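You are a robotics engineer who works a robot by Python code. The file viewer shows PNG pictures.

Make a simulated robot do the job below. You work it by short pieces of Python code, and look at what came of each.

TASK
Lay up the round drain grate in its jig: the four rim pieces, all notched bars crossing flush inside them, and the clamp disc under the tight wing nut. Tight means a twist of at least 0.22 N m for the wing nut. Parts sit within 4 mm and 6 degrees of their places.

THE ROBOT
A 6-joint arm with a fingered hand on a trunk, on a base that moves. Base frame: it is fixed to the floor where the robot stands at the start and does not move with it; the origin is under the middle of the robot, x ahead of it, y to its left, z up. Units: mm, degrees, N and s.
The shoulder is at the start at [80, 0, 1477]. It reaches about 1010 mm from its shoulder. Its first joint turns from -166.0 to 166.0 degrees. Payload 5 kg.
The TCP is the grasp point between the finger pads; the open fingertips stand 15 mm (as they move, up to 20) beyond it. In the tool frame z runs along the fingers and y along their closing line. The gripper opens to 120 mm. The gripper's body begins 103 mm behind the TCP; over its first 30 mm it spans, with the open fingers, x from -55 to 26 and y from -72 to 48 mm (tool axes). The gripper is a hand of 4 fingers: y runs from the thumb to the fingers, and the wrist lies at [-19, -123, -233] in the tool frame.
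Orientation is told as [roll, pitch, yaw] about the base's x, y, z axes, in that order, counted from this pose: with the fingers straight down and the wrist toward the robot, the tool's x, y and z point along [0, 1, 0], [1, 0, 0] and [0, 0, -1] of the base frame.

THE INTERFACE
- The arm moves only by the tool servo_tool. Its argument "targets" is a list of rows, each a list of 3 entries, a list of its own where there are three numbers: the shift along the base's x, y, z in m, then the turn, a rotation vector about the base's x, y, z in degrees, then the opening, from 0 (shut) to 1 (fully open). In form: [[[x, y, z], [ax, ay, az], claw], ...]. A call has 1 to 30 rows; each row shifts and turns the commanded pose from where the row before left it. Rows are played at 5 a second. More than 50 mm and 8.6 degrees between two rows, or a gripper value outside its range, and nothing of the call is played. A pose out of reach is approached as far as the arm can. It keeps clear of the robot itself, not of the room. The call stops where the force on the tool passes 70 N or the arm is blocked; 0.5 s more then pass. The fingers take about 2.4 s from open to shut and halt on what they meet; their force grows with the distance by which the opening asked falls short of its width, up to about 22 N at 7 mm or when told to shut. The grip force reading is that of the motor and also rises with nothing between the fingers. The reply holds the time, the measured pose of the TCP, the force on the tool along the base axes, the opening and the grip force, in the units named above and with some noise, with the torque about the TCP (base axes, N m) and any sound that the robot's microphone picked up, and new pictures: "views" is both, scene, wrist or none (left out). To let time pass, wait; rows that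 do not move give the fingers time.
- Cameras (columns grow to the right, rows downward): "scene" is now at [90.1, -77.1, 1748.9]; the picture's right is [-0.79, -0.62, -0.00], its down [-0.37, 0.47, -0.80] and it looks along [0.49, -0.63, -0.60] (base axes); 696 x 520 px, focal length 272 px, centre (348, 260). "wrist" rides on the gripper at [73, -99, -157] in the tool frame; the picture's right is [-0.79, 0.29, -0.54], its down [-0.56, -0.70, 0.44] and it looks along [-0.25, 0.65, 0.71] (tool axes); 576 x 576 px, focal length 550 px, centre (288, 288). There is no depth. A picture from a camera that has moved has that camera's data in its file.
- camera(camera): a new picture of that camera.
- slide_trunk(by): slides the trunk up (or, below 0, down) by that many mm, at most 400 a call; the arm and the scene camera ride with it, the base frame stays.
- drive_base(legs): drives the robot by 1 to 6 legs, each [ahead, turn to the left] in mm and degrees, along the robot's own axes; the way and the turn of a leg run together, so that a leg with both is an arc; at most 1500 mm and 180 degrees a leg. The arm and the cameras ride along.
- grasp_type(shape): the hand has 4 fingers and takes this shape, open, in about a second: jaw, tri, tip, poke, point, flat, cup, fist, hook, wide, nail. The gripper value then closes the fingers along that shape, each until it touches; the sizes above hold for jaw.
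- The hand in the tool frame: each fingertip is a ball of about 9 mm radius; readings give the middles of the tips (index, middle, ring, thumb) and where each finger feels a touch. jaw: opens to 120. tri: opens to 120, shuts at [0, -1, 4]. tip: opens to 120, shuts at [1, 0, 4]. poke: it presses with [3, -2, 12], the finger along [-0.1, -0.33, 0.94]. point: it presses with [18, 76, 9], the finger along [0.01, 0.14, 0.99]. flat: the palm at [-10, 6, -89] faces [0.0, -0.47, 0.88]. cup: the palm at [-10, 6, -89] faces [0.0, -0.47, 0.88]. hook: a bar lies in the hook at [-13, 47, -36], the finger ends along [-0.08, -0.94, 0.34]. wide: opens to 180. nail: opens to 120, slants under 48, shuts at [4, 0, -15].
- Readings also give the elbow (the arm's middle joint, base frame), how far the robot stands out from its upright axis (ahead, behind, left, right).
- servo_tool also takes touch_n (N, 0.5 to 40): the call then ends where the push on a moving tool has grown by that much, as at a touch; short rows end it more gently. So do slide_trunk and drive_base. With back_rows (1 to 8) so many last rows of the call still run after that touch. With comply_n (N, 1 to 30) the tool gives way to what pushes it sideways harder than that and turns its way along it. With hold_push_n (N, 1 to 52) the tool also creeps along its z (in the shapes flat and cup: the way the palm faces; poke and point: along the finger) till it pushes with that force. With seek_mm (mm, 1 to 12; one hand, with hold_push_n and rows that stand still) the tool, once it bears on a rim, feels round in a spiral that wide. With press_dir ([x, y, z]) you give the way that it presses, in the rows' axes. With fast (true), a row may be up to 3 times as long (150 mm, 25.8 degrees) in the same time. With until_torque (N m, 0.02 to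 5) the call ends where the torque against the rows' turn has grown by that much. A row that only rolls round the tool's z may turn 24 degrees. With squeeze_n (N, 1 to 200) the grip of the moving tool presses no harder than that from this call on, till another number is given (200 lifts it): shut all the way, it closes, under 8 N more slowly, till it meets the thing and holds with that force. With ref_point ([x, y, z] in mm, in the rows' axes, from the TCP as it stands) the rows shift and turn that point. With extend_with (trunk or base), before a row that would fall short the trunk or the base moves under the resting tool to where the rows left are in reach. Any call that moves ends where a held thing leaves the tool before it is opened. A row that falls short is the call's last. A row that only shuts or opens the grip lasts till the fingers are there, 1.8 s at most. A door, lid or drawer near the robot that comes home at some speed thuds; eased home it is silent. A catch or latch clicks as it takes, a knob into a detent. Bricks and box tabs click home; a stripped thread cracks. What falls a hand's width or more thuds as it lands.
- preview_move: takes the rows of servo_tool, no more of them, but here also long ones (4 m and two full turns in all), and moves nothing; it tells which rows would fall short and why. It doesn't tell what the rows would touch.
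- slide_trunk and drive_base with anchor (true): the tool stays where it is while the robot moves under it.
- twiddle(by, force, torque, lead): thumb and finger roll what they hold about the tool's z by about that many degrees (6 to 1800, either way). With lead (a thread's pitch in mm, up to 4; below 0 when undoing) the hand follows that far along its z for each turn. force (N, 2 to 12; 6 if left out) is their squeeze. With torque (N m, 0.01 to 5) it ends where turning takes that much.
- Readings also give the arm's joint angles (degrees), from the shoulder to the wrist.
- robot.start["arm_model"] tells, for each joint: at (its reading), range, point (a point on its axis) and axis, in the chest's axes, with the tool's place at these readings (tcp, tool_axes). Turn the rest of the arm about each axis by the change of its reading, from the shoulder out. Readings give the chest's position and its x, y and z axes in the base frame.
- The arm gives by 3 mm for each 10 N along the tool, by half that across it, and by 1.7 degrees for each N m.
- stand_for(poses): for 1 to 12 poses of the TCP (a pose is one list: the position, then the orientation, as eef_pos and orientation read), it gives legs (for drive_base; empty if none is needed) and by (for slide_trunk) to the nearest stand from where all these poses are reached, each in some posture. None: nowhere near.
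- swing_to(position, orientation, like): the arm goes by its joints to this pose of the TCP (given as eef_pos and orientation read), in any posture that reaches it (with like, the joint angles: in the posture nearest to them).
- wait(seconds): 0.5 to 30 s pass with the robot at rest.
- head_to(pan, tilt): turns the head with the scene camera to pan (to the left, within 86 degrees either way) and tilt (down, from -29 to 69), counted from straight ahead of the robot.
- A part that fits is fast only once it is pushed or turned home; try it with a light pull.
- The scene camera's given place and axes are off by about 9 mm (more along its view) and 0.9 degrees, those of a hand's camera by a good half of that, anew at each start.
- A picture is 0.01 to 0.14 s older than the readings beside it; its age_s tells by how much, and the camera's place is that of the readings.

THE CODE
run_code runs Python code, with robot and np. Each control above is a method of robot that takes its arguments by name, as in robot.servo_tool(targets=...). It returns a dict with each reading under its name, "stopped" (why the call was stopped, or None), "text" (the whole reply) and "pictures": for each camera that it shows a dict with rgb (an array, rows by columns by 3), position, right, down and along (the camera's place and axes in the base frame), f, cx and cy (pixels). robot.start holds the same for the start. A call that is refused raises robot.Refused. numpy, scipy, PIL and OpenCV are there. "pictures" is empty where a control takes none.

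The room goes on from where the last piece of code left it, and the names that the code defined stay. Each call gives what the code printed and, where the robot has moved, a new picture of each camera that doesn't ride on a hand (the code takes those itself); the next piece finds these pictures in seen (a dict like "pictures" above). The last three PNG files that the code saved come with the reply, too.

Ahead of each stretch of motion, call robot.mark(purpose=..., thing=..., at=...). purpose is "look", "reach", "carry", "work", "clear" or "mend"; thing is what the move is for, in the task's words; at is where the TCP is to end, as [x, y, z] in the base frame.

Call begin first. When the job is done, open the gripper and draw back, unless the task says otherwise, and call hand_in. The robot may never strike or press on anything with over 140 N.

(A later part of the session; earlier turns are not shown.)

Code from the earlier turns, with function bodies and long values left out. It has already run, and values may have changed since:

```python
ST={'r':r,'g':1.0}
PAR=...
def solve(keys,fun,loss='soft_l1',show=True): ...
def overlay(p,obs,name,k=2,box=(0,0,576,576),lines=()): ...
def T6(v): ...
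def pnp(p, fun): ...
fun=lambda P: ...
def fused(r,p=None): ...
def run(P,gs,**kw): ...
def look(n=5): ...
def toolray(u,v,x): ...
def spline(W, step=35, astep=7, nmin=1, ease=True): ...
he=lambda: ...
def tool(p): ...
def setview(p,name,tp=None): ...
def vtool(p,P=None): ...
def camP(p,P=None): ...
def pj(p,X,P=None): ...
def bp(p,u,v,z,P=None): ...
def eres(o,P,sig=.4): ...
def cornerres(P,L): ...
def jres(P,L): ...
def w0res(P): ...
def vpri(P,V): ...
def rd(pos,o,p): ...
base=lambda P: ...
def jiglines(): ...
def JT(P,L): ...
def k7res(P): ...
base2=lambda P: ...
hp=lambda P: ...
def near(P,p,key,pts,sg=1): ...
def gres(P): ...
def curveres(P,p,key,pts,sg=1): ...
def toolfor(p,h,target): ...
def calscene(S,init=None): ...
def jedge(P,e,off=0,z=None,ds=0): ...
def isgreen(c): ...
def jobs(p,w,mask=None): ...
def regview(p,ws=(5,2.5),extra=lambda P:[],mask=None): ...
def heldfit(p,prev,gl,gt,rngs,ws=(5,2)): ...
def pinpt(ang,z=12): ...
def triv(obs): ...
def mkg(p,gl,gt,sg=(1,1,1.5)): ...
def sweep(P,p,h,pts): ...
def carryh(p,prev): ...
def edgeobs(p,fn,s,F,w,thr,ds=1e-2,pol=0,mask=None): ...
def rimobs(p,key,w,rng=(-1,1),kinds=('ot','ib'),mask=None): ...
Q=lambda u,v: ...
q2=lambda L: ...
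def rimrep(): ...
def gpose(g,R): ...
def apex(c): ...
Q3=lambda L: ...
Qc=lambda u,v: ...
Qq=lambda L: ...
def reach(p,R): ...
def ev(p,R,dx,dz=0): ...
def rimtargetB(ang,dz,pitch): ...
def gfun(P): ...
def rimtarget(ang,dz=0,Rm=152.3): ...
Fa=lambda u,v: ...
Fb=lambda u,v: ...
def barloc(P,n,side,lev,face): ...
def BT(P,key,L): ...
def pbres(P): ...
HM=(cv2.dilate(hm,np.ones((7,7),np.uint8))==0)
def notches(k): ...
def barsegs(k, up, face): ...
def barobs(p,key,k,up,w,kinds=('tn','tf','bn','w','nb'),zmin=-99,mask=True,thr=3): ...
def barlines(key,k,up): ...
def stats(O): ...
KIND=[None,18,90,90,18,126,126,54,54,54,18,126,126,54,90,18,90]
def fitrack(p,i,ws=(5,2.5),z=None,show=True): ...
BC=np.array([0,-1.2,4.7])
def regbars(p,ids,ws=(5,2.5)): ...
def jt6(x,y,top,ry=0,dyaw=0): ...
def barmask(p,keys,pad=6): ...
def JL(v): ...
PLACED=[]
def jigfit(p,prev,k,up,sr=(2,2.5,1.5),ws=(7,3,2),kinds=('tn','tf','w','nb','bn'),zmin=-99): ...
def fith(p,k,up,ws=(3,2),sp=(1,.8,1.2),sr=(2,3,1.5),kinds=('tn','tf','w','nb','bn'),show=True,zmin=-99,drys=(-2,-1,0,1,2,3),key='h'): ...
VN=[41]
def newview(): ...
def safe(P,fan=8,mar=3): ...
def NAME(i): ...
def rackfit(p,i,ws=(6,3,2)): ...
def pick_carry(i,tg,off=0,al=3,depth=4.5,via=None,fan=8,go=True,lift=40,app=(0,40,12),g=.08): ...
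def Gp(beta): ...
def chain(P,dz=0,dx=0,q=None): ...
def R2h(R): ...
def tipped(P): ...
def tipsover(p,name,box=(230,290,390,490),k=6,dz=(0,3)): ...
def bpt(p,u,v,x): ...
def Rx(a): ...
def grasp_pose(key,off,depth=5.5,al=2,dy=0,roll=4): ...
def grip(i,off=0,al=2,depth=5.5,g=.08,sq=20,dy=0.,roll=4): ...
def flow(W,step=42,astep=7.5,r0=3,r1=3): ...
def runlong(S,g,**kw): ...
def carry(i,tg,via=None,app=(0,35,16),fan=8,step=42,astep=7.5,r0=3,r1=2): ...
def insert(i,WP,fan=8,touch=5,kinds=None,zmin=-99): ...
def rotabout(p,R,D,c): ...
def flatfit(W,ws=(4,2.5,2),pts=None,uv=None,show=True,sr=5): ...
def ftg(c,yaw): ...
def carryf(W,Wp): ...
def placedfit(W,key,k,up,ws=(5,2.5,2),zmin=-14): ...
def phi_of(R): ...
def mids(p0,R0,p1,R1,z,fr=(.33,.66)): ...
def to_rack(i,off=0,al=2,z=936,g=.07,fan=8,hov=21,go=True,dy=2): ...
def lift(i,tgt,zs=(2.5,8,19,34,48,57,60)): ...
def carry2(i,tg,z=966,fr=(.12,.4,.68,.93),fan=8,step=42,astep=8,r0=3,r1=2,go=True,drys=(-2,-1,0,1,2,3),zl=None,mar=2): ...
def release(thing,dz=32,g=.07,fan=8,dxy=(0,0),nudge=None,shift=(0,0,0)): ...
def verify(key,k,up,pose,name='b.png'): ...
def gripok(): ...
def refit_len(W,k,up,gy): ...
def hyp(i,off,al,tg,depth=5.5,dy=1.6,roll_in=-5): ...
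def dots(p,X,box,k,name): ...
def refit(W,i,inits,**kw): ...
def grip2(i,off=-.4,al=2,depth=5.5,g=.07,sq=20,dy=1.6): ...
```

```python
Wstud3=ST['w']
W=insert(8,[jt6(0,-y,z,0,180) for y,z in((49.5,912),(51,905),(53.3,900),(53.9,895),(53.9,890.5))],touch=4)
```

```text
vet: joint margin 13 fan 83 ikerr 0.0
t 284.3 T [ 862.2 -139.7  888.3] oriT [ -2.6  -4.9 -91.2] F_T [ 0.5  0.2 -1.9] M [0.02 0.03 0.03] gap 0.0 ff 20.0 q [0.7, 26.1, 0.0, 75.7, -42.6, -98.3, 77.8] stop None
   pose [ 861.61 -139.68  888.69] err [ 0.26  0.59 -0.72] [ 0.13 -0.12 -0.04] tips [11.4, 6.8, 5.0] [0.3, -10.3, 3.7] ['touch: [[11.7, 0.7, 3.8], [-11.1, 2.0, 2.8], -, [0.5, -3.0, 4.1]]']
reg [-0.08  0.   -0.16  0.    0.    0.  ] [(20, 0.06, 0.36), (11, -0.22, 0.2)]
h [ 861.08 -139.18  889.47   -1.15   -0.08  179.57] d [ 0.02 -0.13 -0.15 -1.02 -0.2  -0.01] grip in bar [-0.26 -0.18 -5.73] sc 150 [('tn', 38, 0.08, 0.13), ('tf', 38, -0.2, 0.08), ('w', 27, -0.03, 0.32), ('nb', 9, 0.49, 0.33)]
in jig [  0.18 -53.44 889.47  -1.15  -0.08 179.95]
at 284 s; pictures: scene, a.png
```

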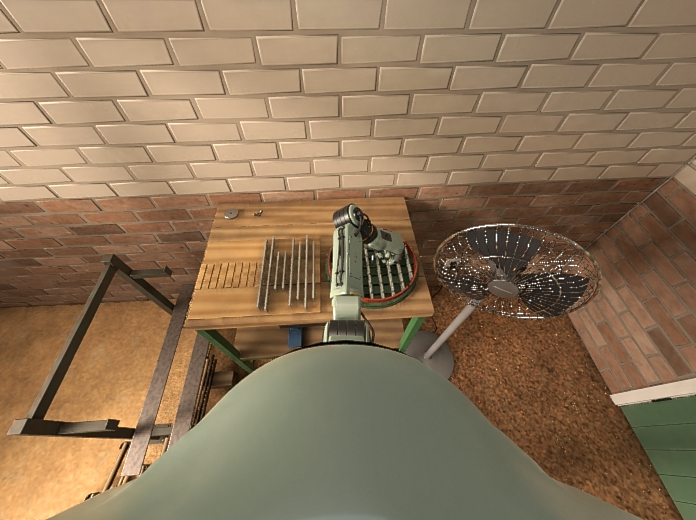

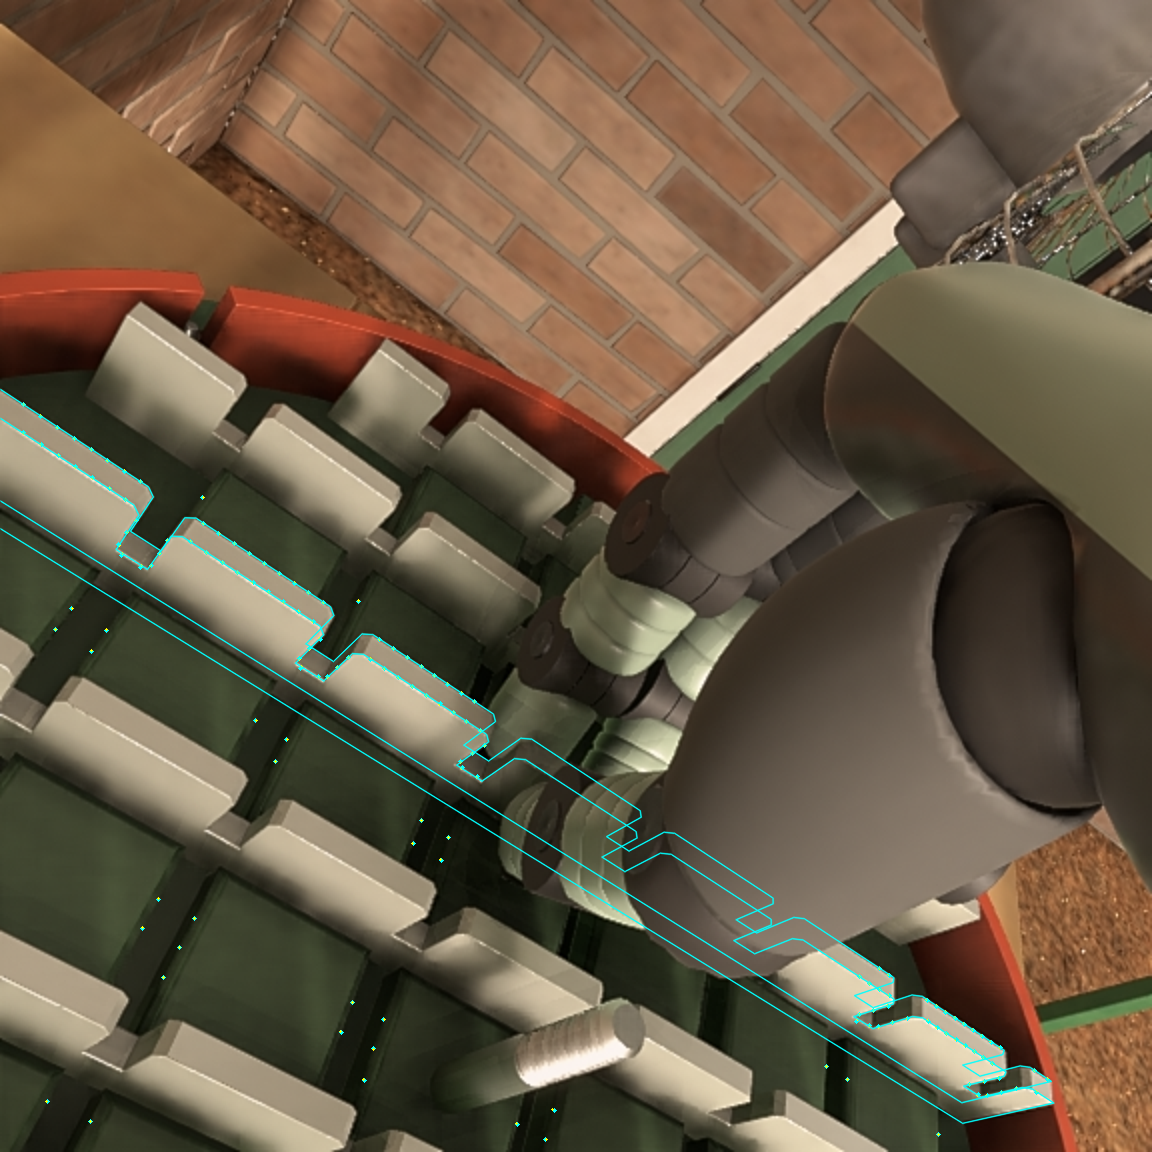

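```python
Wstud4=ST['w']
r=release(NAME(8),dz=42,g=.07)
W=verify('R54',54,True,jt6(0,-54,888.7,0,180))
```

```text
vet: joint margin 12 fan 81 ikerr 0.0
t 286.4 T [ 861.2 -140.4  931.1] oriT [ -2.5  -5.  -91.1] F_T [ 0.7 -0.7 -0.2] M [ 0.    0.04 -0.01] gap 9.5 ff 0.0 q [0.7, 27.1, 0.0, 81.3, -43.5, -103.1, 73.3] stop None
   pose [ 861.43 -140.22  931.23] err [-0.09 -0.54  0.71] [-0.02 -0.06  0.05] tips [11.2, 12.3, 3.5] [0.1, -15.2, 3.2] []
reg [ 0.12 -0.    0.12 -0.    0.   -0.04] [(21, -0.03, 0.28), (17, -0.08, 0.25)]
R54 [  0.51 -54.49 888.35  -2.87   0.32 179.86] [('tn', 47, 0.15, 0.09), ('tf', 39, -0.07, 0.07), ('w', 37, 0.0, 0.41), ('nb', 14, -0.3, 0.13)]
at 286 s; pictures: scene, b.png
```

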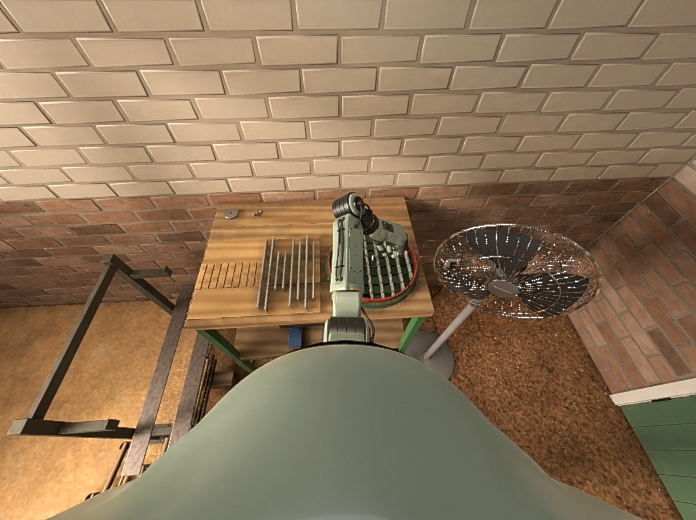

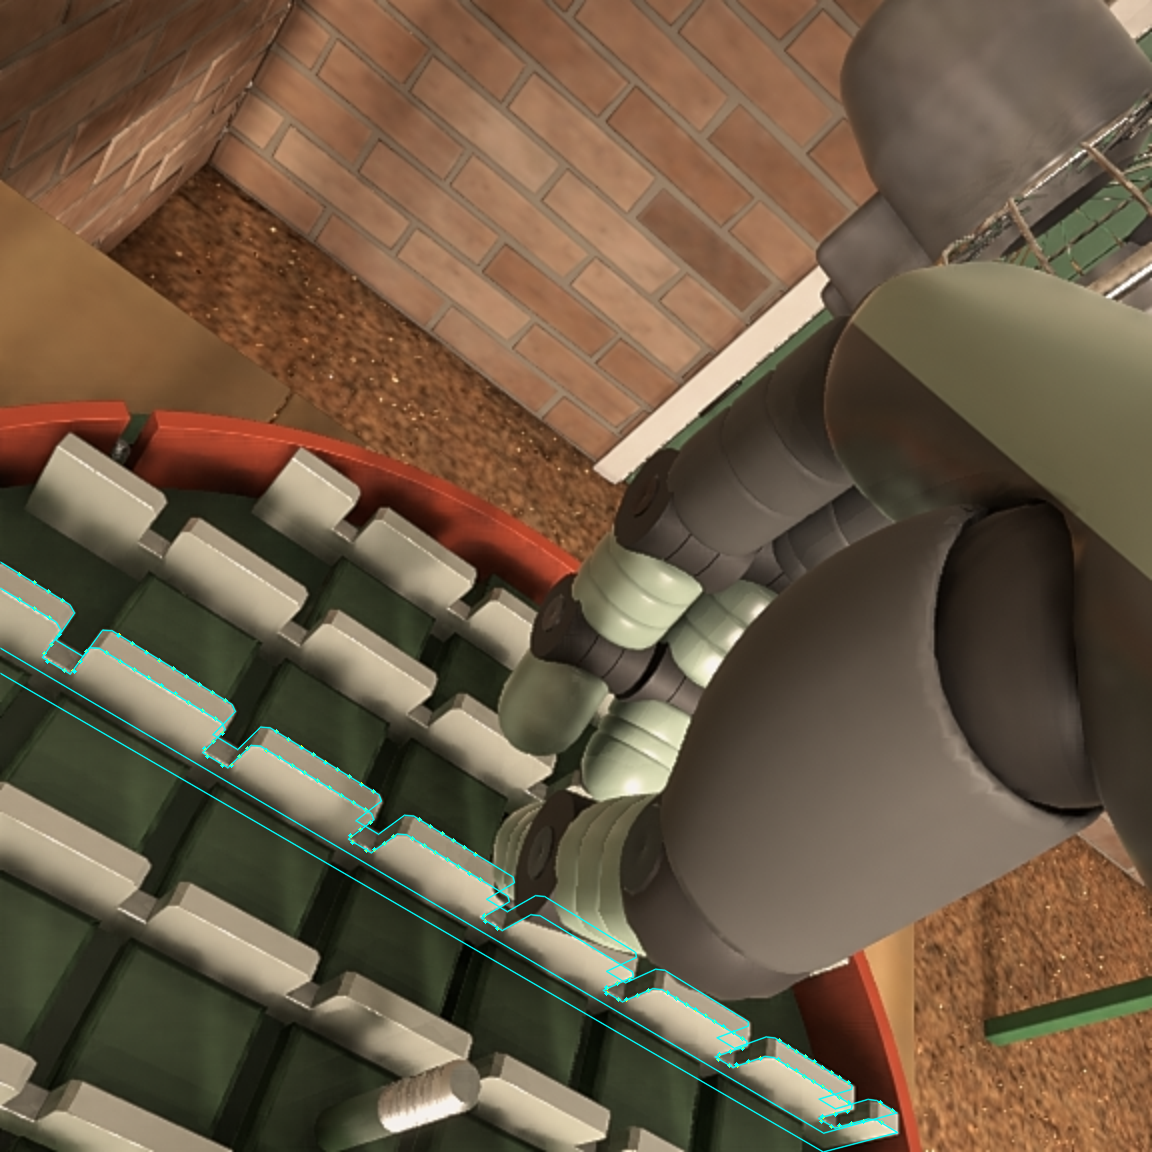

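```python
W=to_rack(9,off=-.4,al=2,z=942)
```

```text
vet: joint margin 12 fan 80 ikerr 0.0
25
t 291.6 T [846.9 298.5 903.8] oriT [-2.   0.  89.5] F_T [-0.3 -0.5 -0.5] M [-0.    0.03  0.03] gap 9.5 ff 0.0 q [-16.9, 28.9, 0.0, 75.6, 35.4, -92.2, -72.0] stop None
   pose [847.   298.92 903.94] err [-0.06 -0.59 -0.56] [-0.01 -0.01 -0.05] tips [11.2, 12.3, 3.5] [0.1, -15.2, 3.2] []
b9 [848.41 296.64 884.26   0.63   0.02  -0.44] d [ 0.81  0.34 -0.04  0.63  0.02 -0.05] sc 219 [('tn', 65, -0.09, 0.11), ('tf', 64, 0.06, 0.11), ('e', 6, -0.21, 0.17), ('w', 20, 0.14, 0.21), ('nb', 9, 0.14, 0.13)]
at 292 s; pictures: scene, a.png
```

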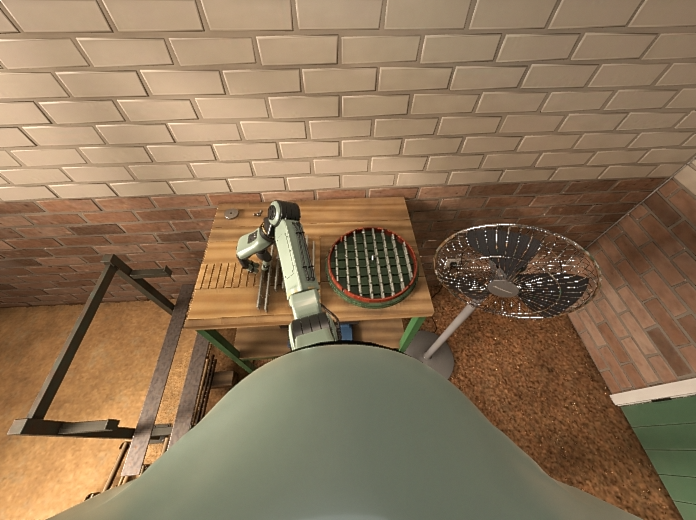

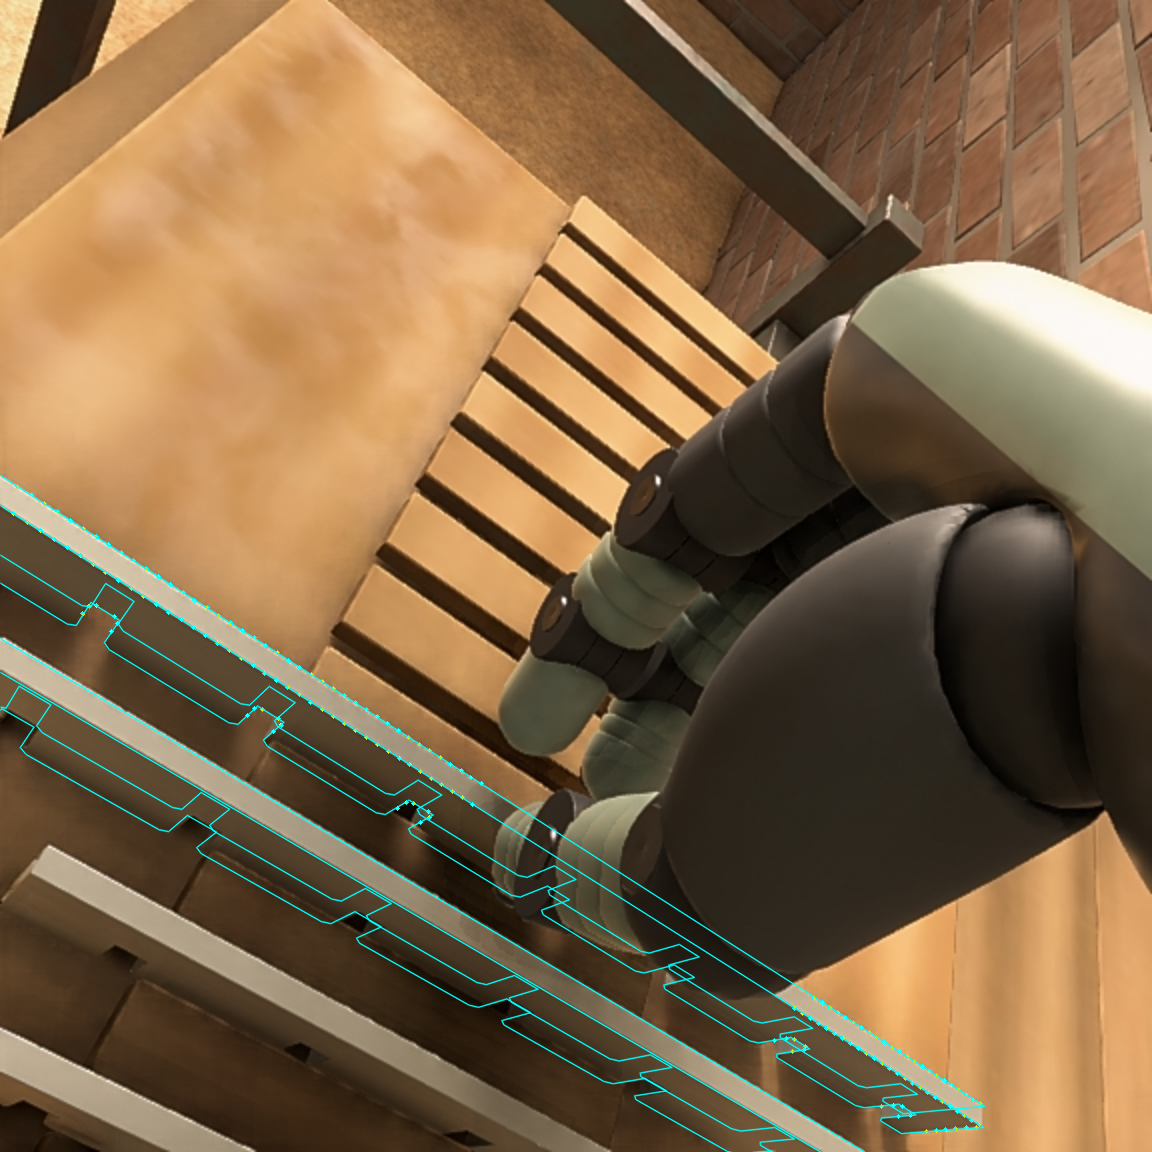

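```python
W=grip2(9,off=0,dy=1.3,depth=5);gripok()
W=lift(9,JT(PAR,[54,0,30]));gripok()
```

```text
vet: joint margin 23 fan 347 ikerr 0.0
t 293.3 T [848.5 299.  885.2] oriT [-2.   0.  89.5] F_T [-0.4  1.  -0.1] M [-0.02  0.03  0.02] gap 1.8 ff 18.0 q [-16.9, 28.7, 0.0, 72.5, 35.4, -89.5, -73.8] stop None
   pose [848.34 299.23 884.61] err [0.07 0.04 0.64] [ 0.01 -0.04 -0.1 ] tips [11.3, 8.6, 5.8] [-0.6, -13.9, 3.6] ['touch: [[10.7, 0.6, 5.1], [-12.1, -0.1, 5.6], -, [0.1, -7.1, 3.0]]']
[[11.3, 8.6, 5.8], [-12.6, 7.6, 4.6], [-33.1, -7.5, -66.5], [-0.6, -13.9, 3.6]]
h [848.18 297.11 884.72  -0.02   0.11  -0.36] d [-0.23  0.48  0.46 -0.65  0.09  0.08] grip in bar [ 0.31  0.92 -4.84] sc 213 [('tn', 63, -0.07, 0.04), ('tf', 61, 0.02, 0.08), ('e', 6, -0.2, 0.1), ('w', 20, 0.11, 0.26), ('nb', 9, 0.22, 0.06)]
vet: joint margin 18 fan 347 ikerr 0.0
t 295.3 T [848.7 299.6 944.7] oriT [-2.   0.  89.5] F_T [ 0.2  1.1 -2. ] M [-0.01  0.01  0.01] gap 0.0 ff 20.0 q [-16.9, 30.2, 0.0, 80.3, 35.7, -97.0, -68.5] stop None
   pose [848.37 299.36 944.78] err [0.03 0.13 0.2 ] [ 0.02 -0.05  0.05] tips [11.3, 8.6, 5.8] [-0.3, -11.3, 3.0] ['touch: [[11.4, 2.1, 3.8], [-10.7, 0.5, 5.1], -, [0.3, -4.2, 4.3]]']
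h [848.71 300.18 942.49  -4.43   1.92  -1.34] d [ 0.49  2.94 -2.44 -4.43  1.87 -1.02] grip in bar [-0.05 -1.84 -2.56] sc 162 [('tn', 64, -0.15, 0.09), ('tf', 62, 0.02, 0.54), ('w', 21, -0.21, 0.89), ('nb', 7, 0.75, 0.18), ('bn', 39, -0.38, 1.06), ('e', 4, 0.07, 0.29)]
at 295 s; pictures: scene, a.png
```

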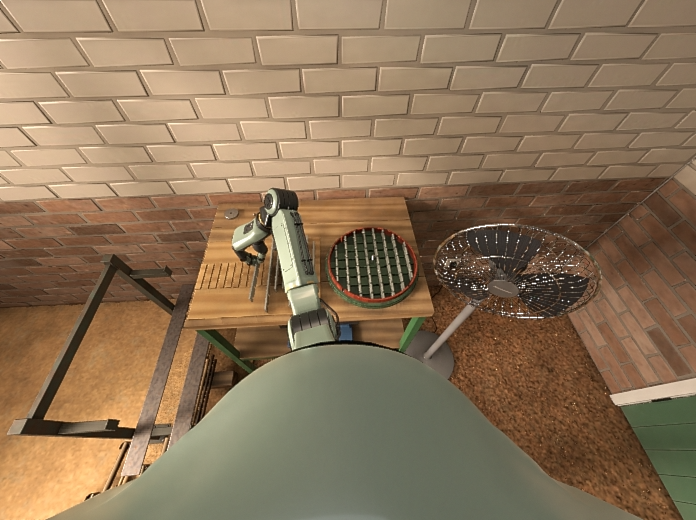

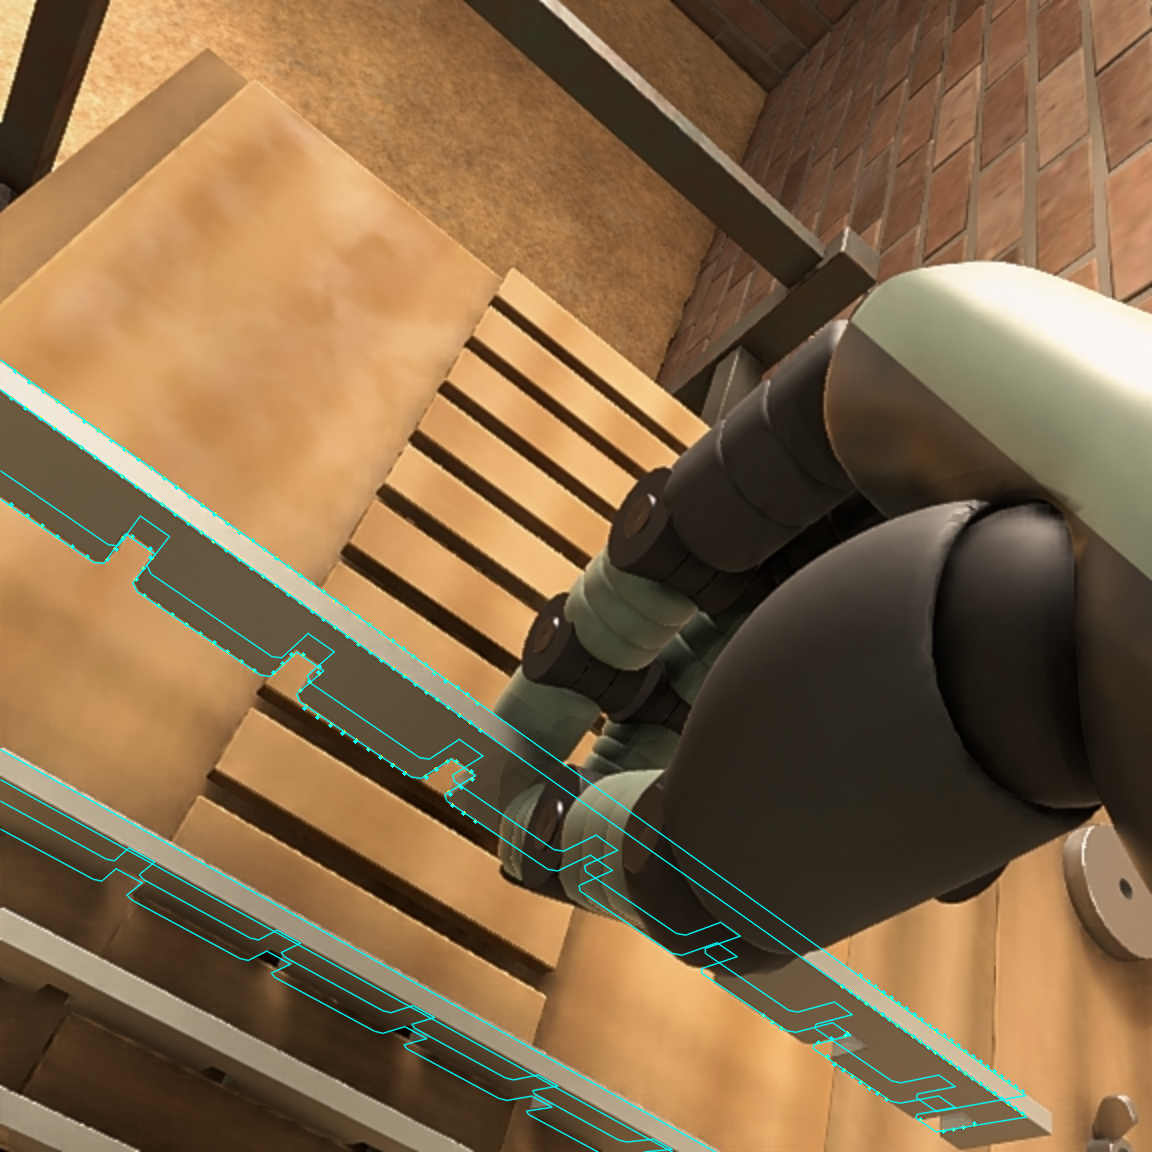

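```python
def score(W,O): return sum(np.exp(-.5*(((pj(W,o['fn'](PAR,o['s']))-o['uv'])*o['n']).sum(1)/.5)**2).sum()*(3 if o['kind'] in('w','nb','e') else 1) for o in O if len(o['s']))
def refith(W,i,h0,inits,kinds=('tn','tf','w','nb','bn','e'),zmin=-99,sr=(3,2,1.5),sp=(1,.8,1.2),drys=(-1,0,1),extra=[]):
    best=None;Rh,th_=T6(h0)
    for d in inits:
        h=h0.copy();h[:3]+=Rh@np.array(d[:3],float);h[3:]+=d[3:];PAR['h']=h
        O=fith(W,KIND[i],i<=8,kinds=kinds,zmin=zmin,sr=sr,sp=sp,drys=drys,show=False)
        sc=score(W,O)
        if best is None or sc>best[0]: best=(sc,PAR['h'].copy(),O)
    PAR['h']=best[1];t,R=vtool(W);Rh,th_=T6(PAR['h'])
    print('h',PAR['h'],'d',PAR['h']-h0,'grip in bar',Rh.T@(t+R@BC-th_),'sc %.0f'%best[0],stats(best[2]))
    overlay(W,best[2]+extra,'a.png',2,lines=barlines('h',KIND[i],i<=8));return best[2]
h0=np.array([848.2,297.3,944.9,0,0.1,-.36])
O=refith(ST['w'],9,h0,[(0,y,0,rx,0,yw) for y,rx in((0,0),(1,-3),(2,-5),(3,-6)) for yw in(-1,0,1)])
```

```text
h [848.7  300.25 942.39  -4.46   1.83  -1.4 ] d [ 0.5   2.95 -2.51 -4.46  1.73 -1.04] grip in bar [-0.04 -1.91 -2.47] sc 174 [('tn', 64, -0.15, 0.09), ('tf', 62, 0.04, 0.53), ('w', 21, -0.2, 0.9), ('nb', 7, 0.74, 0.17), ('bn', 39, -0.39, 1.05), ('e', 4, -0.03, 0.28)]
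at 295 s; pictures: a.png
```

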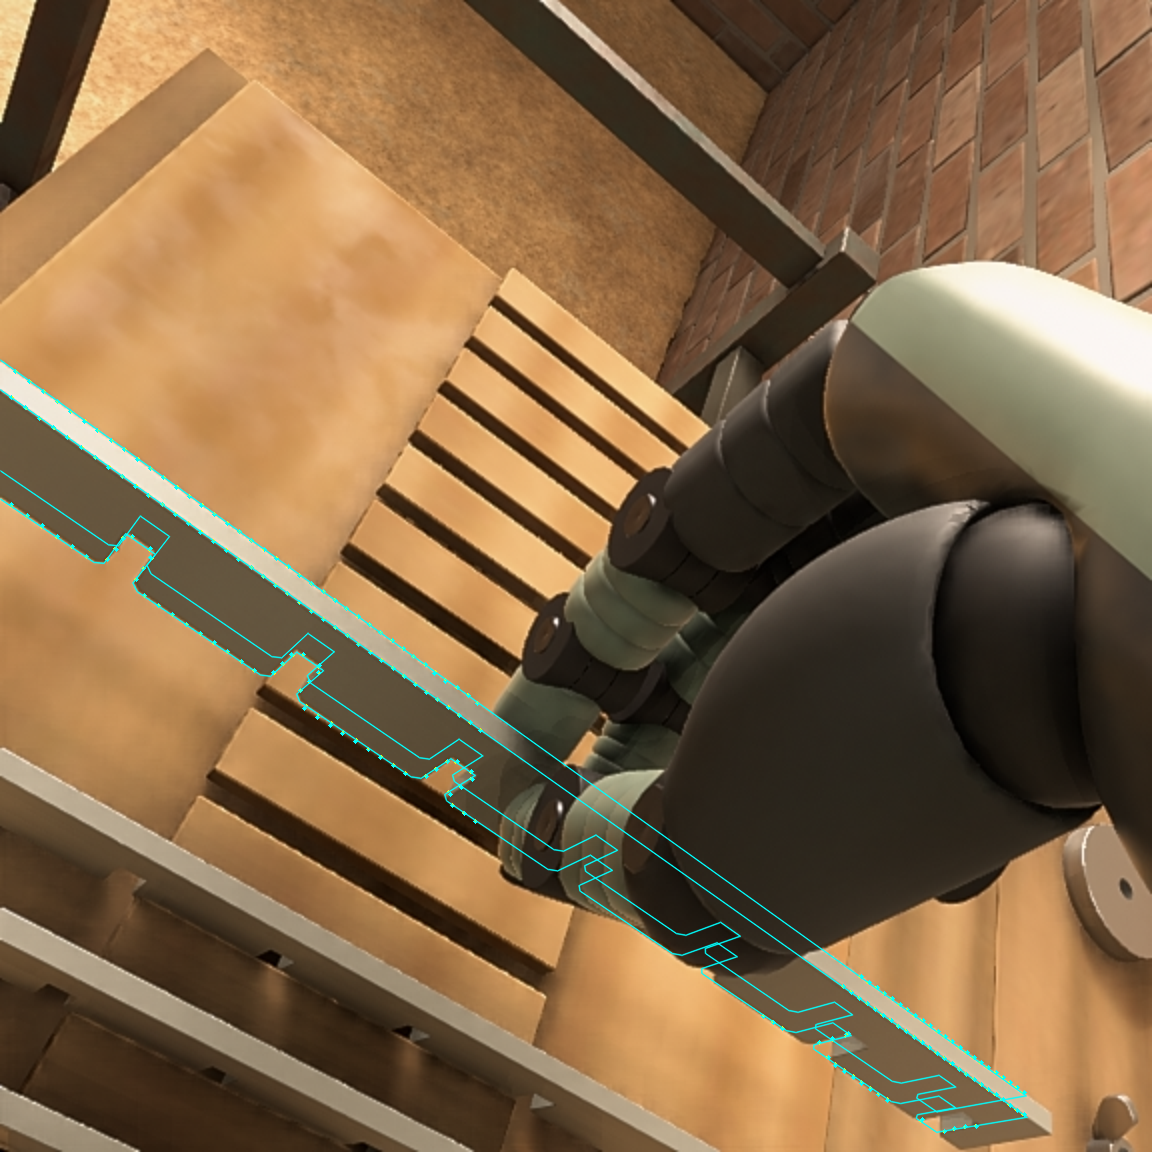

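```python
O=refith(ST['w'],9,h0,[(0,y,z,rx,0,yw) for y,rx in((1.5,-4),(2.5,-5)) for yw in(-1,-2.5) for z in(0,-1.5)],drys=(-5,-4,-3,-2,-1))
```

```text
h [847.97 298.96 944.41  -4.28  -0.34  -2.88] d [-0.23  1.66 -0.49 -4.28 -0.44 -2.52] grip in bar [ 0.57 -0.45 -4.38] sc 254 [('tn', 65, -0.08, 0.04), ('tf', 63, 0.0, 0.09), ('w', 29, -0.03, 0.29), ('nb', 10, 0.64, 0.07), ('bn', 41, 0.12, 0.07), ('e', 5, -0.06, 0.0)]
at 295 s; pictures: a.png
```

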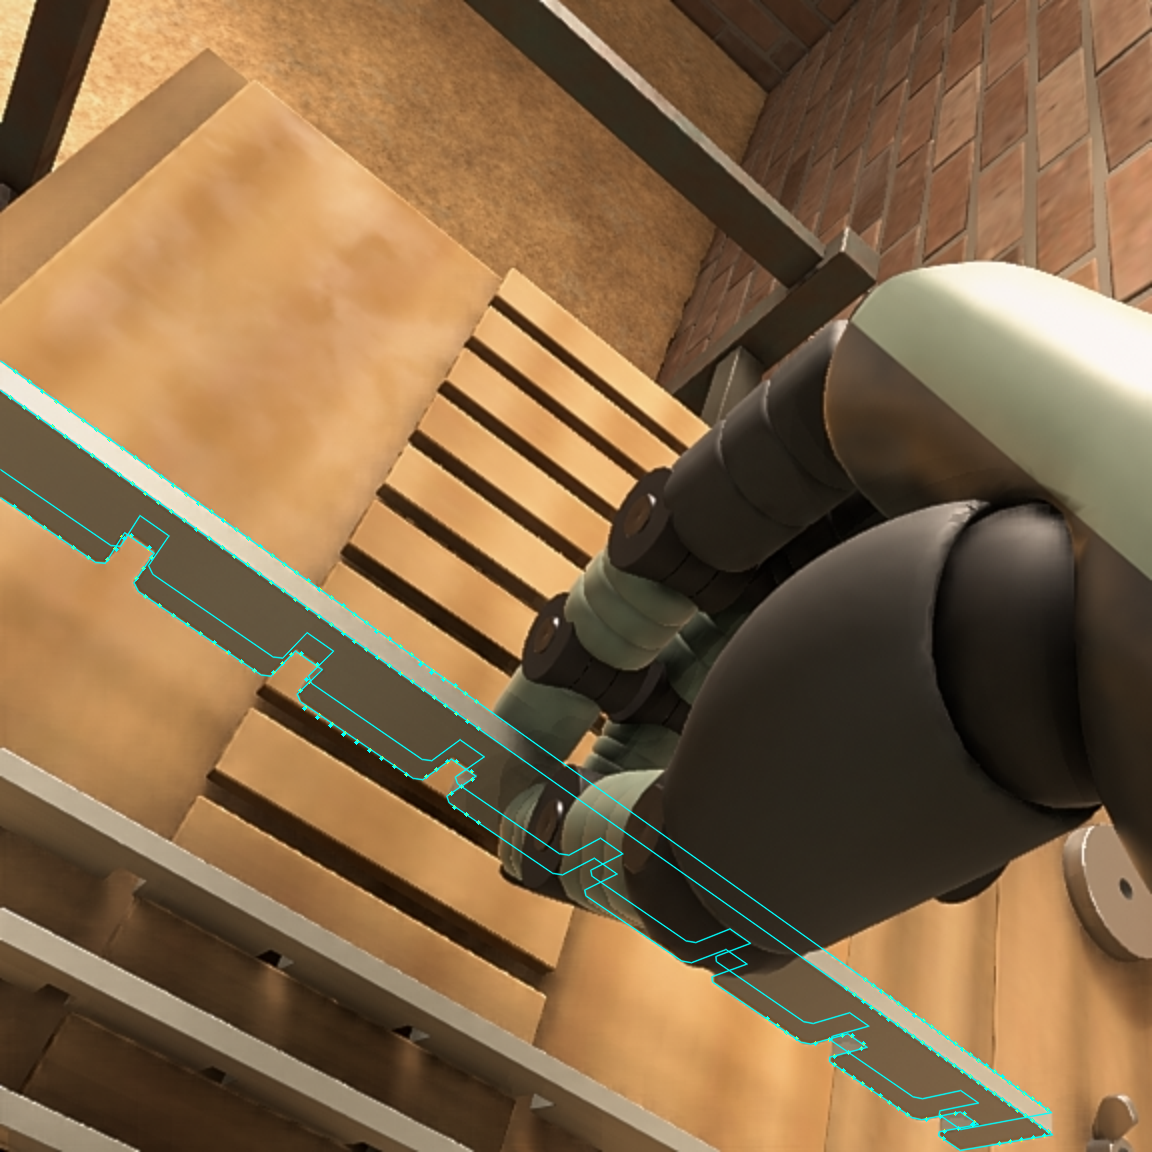

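```python
def lowerobs(W,w,mask,keys=None,kinds=('tn','tf','w','nb')):
    out=[]
    for key,k in PLACED:
        if keys is not None and key not in keys: continue
        up=key[0] in 'LR'
        for o in barobs(W,key,k,up,w,kinds if up else ('tn','tf'),zmin=-13):
            if len(o['s']):
                u=np.round(o['uv']).astype(int).clip(0,575);ok=mask[u[:,1],u[:,0]]
                for f in('s','uv','n'): o[f]=o[f][ok]
                o['key']=key
                if ok.sum():out.append(o)
    return out
W=carry2(9,jt6(53,0,922,1.0,-90),z=946,zl=940);gripok()
```

```text
vet: joint margin 18 fan 104 ikerr 0.0
15
t 298.5 T [915.7 -87.8 921.1] oriT [-0.9 -4.2  2. ] F_T [ 0.4 -0.3 -2.5] M [-0.03 -0.04 -0.01] gap 0.0 ff 19.8 q [14.3, 18.9, 0.0, 93.0, 13.1, -72.8, -20.0] stop None
   pose [914.84 -87.06 921.71] err [ 0.21 -0.57 -0.69] [0.04 0.21 0.09] tips [11.3, 8.6, 5.8] [1.4, -11.1, 2.8] ['touch: [[12.1, 2.0, 4.2], [-7.7, 0.9, 3.7], -, [1.5, -4.2, 4.3]]']
reg [-0.33  0.    0.14  0.02  0.   -0.05] [(20, 0.03, 0.14), (20, 0.24, 0.89)]
h [914.02 -85.87 920.87   0.65   1.71 -90.81] d [-0.11  0.79 -0.59  0.86  0.65 -0.48] grip in bar [ 1.4  -0.39 -3.75] sc 188 [('tn', 66, -0.2, 0.11), ('tf', 62, 0.13, 0.21), ('w', 21, -0.05, 0.43), ('nb', 9, 0.68, 0.31), ('bn', 38, -0.06, 0.31)]
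in jig [ 52.77   0.22 920.87   0.65   1.71 -90.43]
at 298 s; pictures: scene, a.png
```

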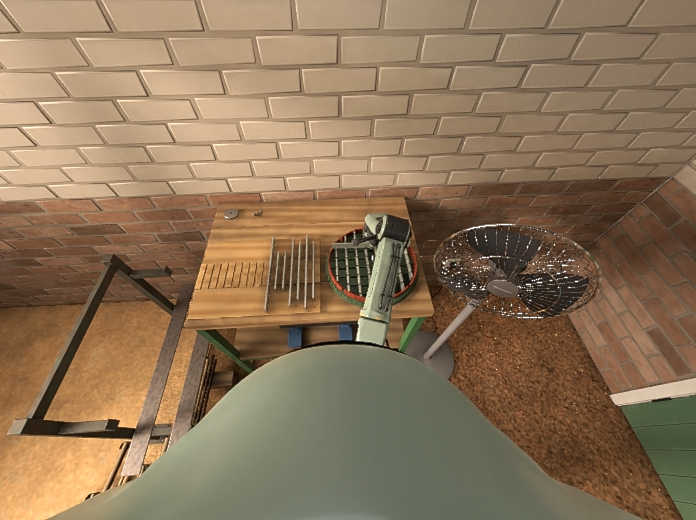

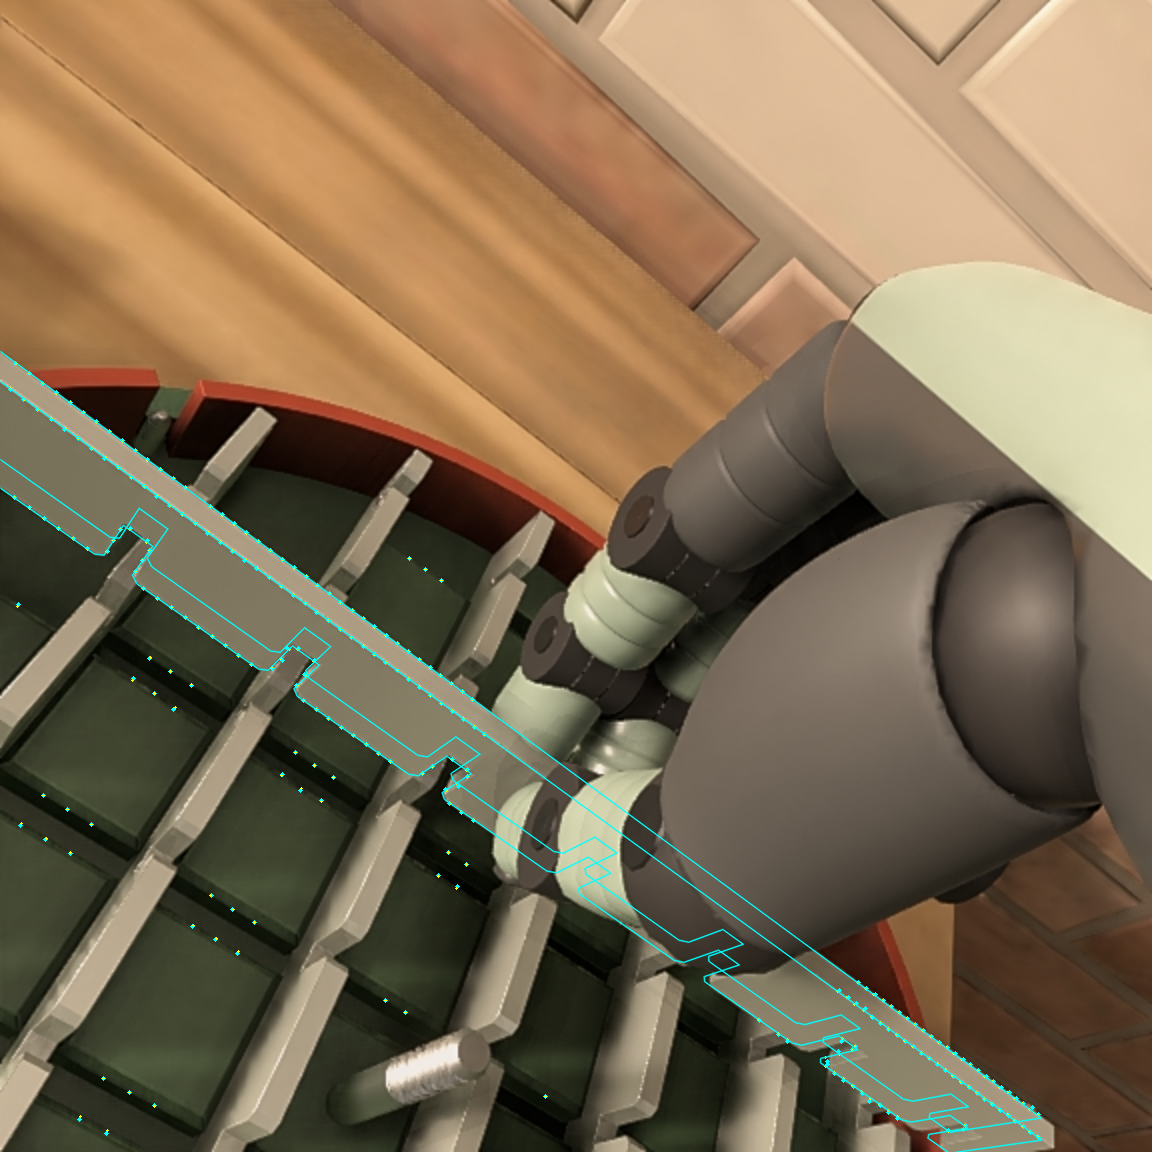

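```python
def reg2(W,i=None,ws=(4,2.5,2)):
    hm=HM>0
    mh=(barmask(W,[('h',KIND[i])],pad=8)&hm) if i else hm
    mj=barmask(W,([('h',KIND[i])] if i else [])+PLACED,pad=6)&hm
    for w in ws:
        OJ=jobs(W,w,mj);OB=lowerobs(W,w,mh,kinds=('tn','tf'))
        for o in OB:o['sig']=.8;o['neff']=4
        solve([W['key']],lambda P:[eres(o,P) for o in OJ+OB]+[P[W['key']]/[.8,.8,.6,.08,.08,.08]],show=False)
    W['jo']=OJ+OB
    rs=lambda o:((pj(W,o['fn'](PAR,o['s']))-o['uv'])*o['n']).sum(1)
    print('reg',PAR[W['key']],[(len(o['s']),round(float(np.median(rs(o))),2)) for o in OJ if len(o['s'])],[(o['key'],o['kind'],len(o['s']),round(float(np.median(rs(o))),1)) for o in OB])
    return W['jo']
W=ST['w'];Wg=globals()['W%d'%(VN[0]-1)]
h0=PAR['h'].copy()
reg2(W,9)
O=refith(W,9,h0,[(0,0,z,0,0,yw) for yw in(0,-1,-2) for z in(0,1)],drys=(-3,-2,-1,0),extra=W['jo']);print(JL(PAR['h']))
```

```text
reg [-0.61  0.33  0.88 -0.09  0.06 -0.06] [(32, 0.0), (33, -0.17)] [('L18', 'tn', 27, -1.3), ('L18', 'tf', 29, -0.9), ('L90', 'tn', 16, 0.2), ('L90', 'tf', 15, 0.4), ('R90', 'tn', 5, 0.1), ('R90', 'tf', 5, 0.2), ('R18', 'tn', 10, 0.4), ('R18', 'tf', 10, 0.4), ('L54', 'tn', 21, 0.2), ('L54', 'tf', 32, -0.5), ('R54', 'tn', 8, -0.3), ('R54', 'tf', 8, -0.3)]
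h [913.22 -85.01 922.33   0.58   0.25 -91.83] d [-0.8   0.86  1.45 -0.08 -1.46 -1.01] grip in bar [ 1.84  0.16 -4.5 ] sc 218 [('tn', 66, -0.17, 0.07), ('tf', 64, 0.18, 0.11), ('w', 27, -0.03, 0.4), ('nb', 10, 0.7, 0.12), ('bn', 39, -0.09, 0.06)]
[ 51.97   1.07 922.33   0.58   0.25 -91.45]
at 298 s; pictures: a.png
```

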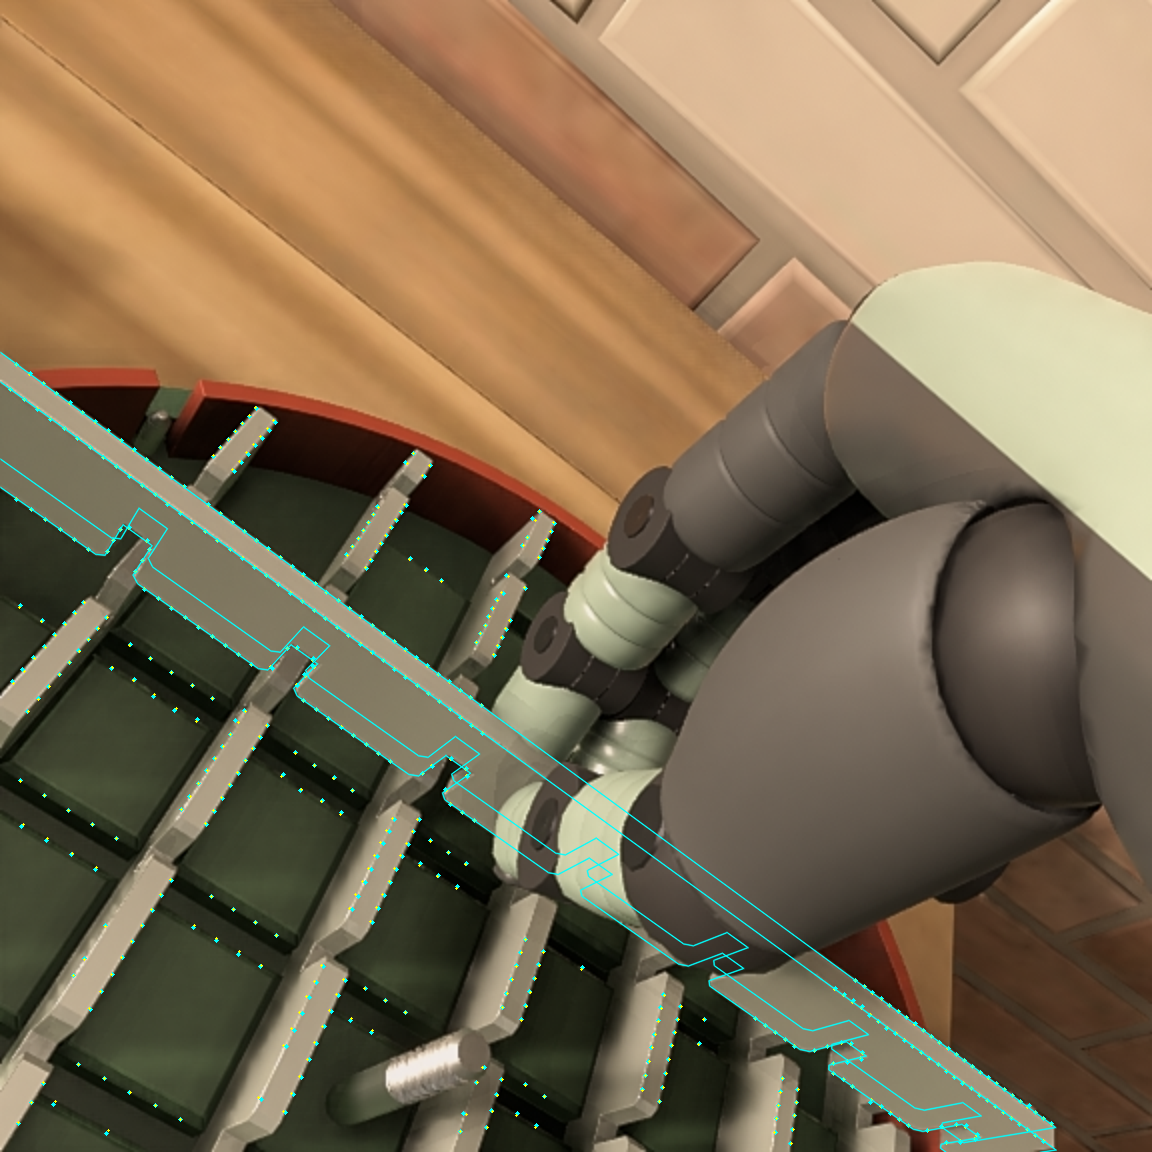

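```python
def lowerfit(W,i=None,upd=True):
    mh=(barmask(W,[('h',KIND[i])],pad=8)&(HM>0)) if i else HM>0
    for key,k in PLACED:
        b0=PAR[key].copy()
        for w in(3,2):
            O=lowerobs(W,w,mh,keys=[key],kinds=('tn','tf'))
            if not O: break
            solve([key],lambda P:[eres(o,P) for o in O]+[(P[key]-np.r_[b0[:2],888.7,b0[3],0,b0[5]])/([.02,1,.05,.02,.02,.15] if key[0] in'LR' else [1,.02,.05,.02,.02,.15])],show=False)
        print(key,np.round(JL(b0),2),'->',np.round(JL(PAR[key]),2),sum(len(o['s']) for o in O))
        if not upd or not O: PAR[key]=b0
lowerfit(W,9)
```

```text
L18 [  0.4  18.  888.7   0.    0.    0. ] -> [  0.4   17.43 888.7    0.     0.     0.23] 58
L90 [ -0.   90.  888.7   0.    0.    0. ] -> [ -0.    90.34 888.7    0.    -0.    -0.35] 31
R90 [ -0.77 -90.19 888.41   0.25   0.02   0.03] -> [ -0.77 -89.88 888.7    0.25   0.     0.04] 10
R18 [ -0.1  -19.03 888.12   2.93  -0.12   0.12] -> [ -0.11 -18.57 888.7    2.93  -0.     0.09] 20
L126 [  0.05 125.91 888.52  -0.14   1.03   0.09] -> [  0.05 125.91 888.52  -0.14   1.03   0.09] 0
R126 [   0.31 -125.95  888.38   -2.21    0.17  180.1 ] -> [   0.31 -125.95  888.38   -2.21    0.17  180.1 ] 0
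L54 [  0.02  53.86 887.9   -0.22   0.1    0.09] -> [  0.02  53.94 888.7   -0.22  -0.     0.12] 54
R54 [  0.51 -54.49 888.35  -2.87   0.32 179.86] -> [  0.51 -54.22 888.7   -2.87  -0.   179.87] 16
at 298 s; pictures: none, as the robot has not moved
```

```python
def insU(i,WP,touch=5,fan=8):
    Wp=ST['w'];h=PAR['h'].copy()
    P=[vtool(Wp)]+[toolfor(Wp,h,jt6(x,y,z,ry,-90)) for x,y,z,ry in WP];safe(P,fan,1)
    r=run(P,[0]*len(WP),touch_n=touch)
    W=newview();carryh(W,Wp);reg2(W,i);PAR['h']=h;carryh(W,Wp)
    O=refith(W,i,PAR['h'].copy(),[(0,0,z,0,0,yw) for yw in(0,-1,1) for z in(0,1.5)],drys=(-1.5,0,1.5),kinds=('tn','tf','w','nb','e'),zmin=-19,extra=W['jo']);print('in jig',JL(PAR['h']));return W
W=insU(9,[(53.3,.3,917,1.2),(53.5,.3,914,1.2),(53.6,-.9,913,.8),(53.8,-.7,911,.1),(54,-.2,908,0),(54,-.15,904,0),(54,-.15,900,0)])
```

```text
vet: joint margin 42 fan 94 ikerr 0.0
t 300.7 T [917.6 -88.2 903.2] oriT [-0.8 -3.8  3.6] F_T [ 0.6  0.2 -1.2] M [ 0.03 -0.01  0.02] gap 0.0 ff 19.6 q [14.6, 19.1, 0.0, 89.6, 14.4, -70.3, -22.5] stop stopped in row 7: the force on the tool changed by as much as was asked; the commanded pose now lies on the row's line, as far along as the tool got
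   pose [917.79 -87.8  903.4 ] err [1.49 0.14 3.14] [ 0.32 -0.37  0.13] tips [11.3, 8.6, 5.8] [1.4, -11.1, 2.8] ['touch: [[11.8, 3.5, 5.1], [-8.3, -0.6, 3.6], -, [1.0, -4.0, 4.7]]', "stopped in row 7: the force on the tool changed by as much as was asked; the commanded pose now lies on the row's line, as far along as the tool got"]
reg [-0.89  0.17  0.13 -0.05  0.08 -0.08] [(23, 0.03), (31, -0.63)] [('L18', 'tn', 25, -0.5), ('L18', 'tf', 17, 0.3), ('L90', 'tn', 17, -0.3), ('L90', 'tf', 17, 0.3), ('R90', 'tn', 3, 0.1), ('R90', 'tf', 2, 0.4), ('R18', 'tn', 8, -0.1), ('R18', 'tf', 9, 0.1), ('L54', 'tn', 26, 0.0), ('L54', 'tf', 34, -0.6), ('R54', 'tn', 6, -0.2), ('R54', 'tf', 6, -0.1)]
h [915.13 -86.23 904.16   1.91   0.07 -90.74] d [-0.72 -0.29  0.89  1.62 -0.21 -0.41] grip in bar [ 1.52  0.74 -5.43] sc 184 [('tn', 65, -0.07, 0.06), ('tf', 64, 0.03, 0.1), ('w', 18, 0.0, 0.33), ('nb', 9, 0.11, 0.12)]
in jig [ 53.88  -0.13 904.16   1.91   0.07 -90.36]
at 301 s; pictures: scene, a.png
```

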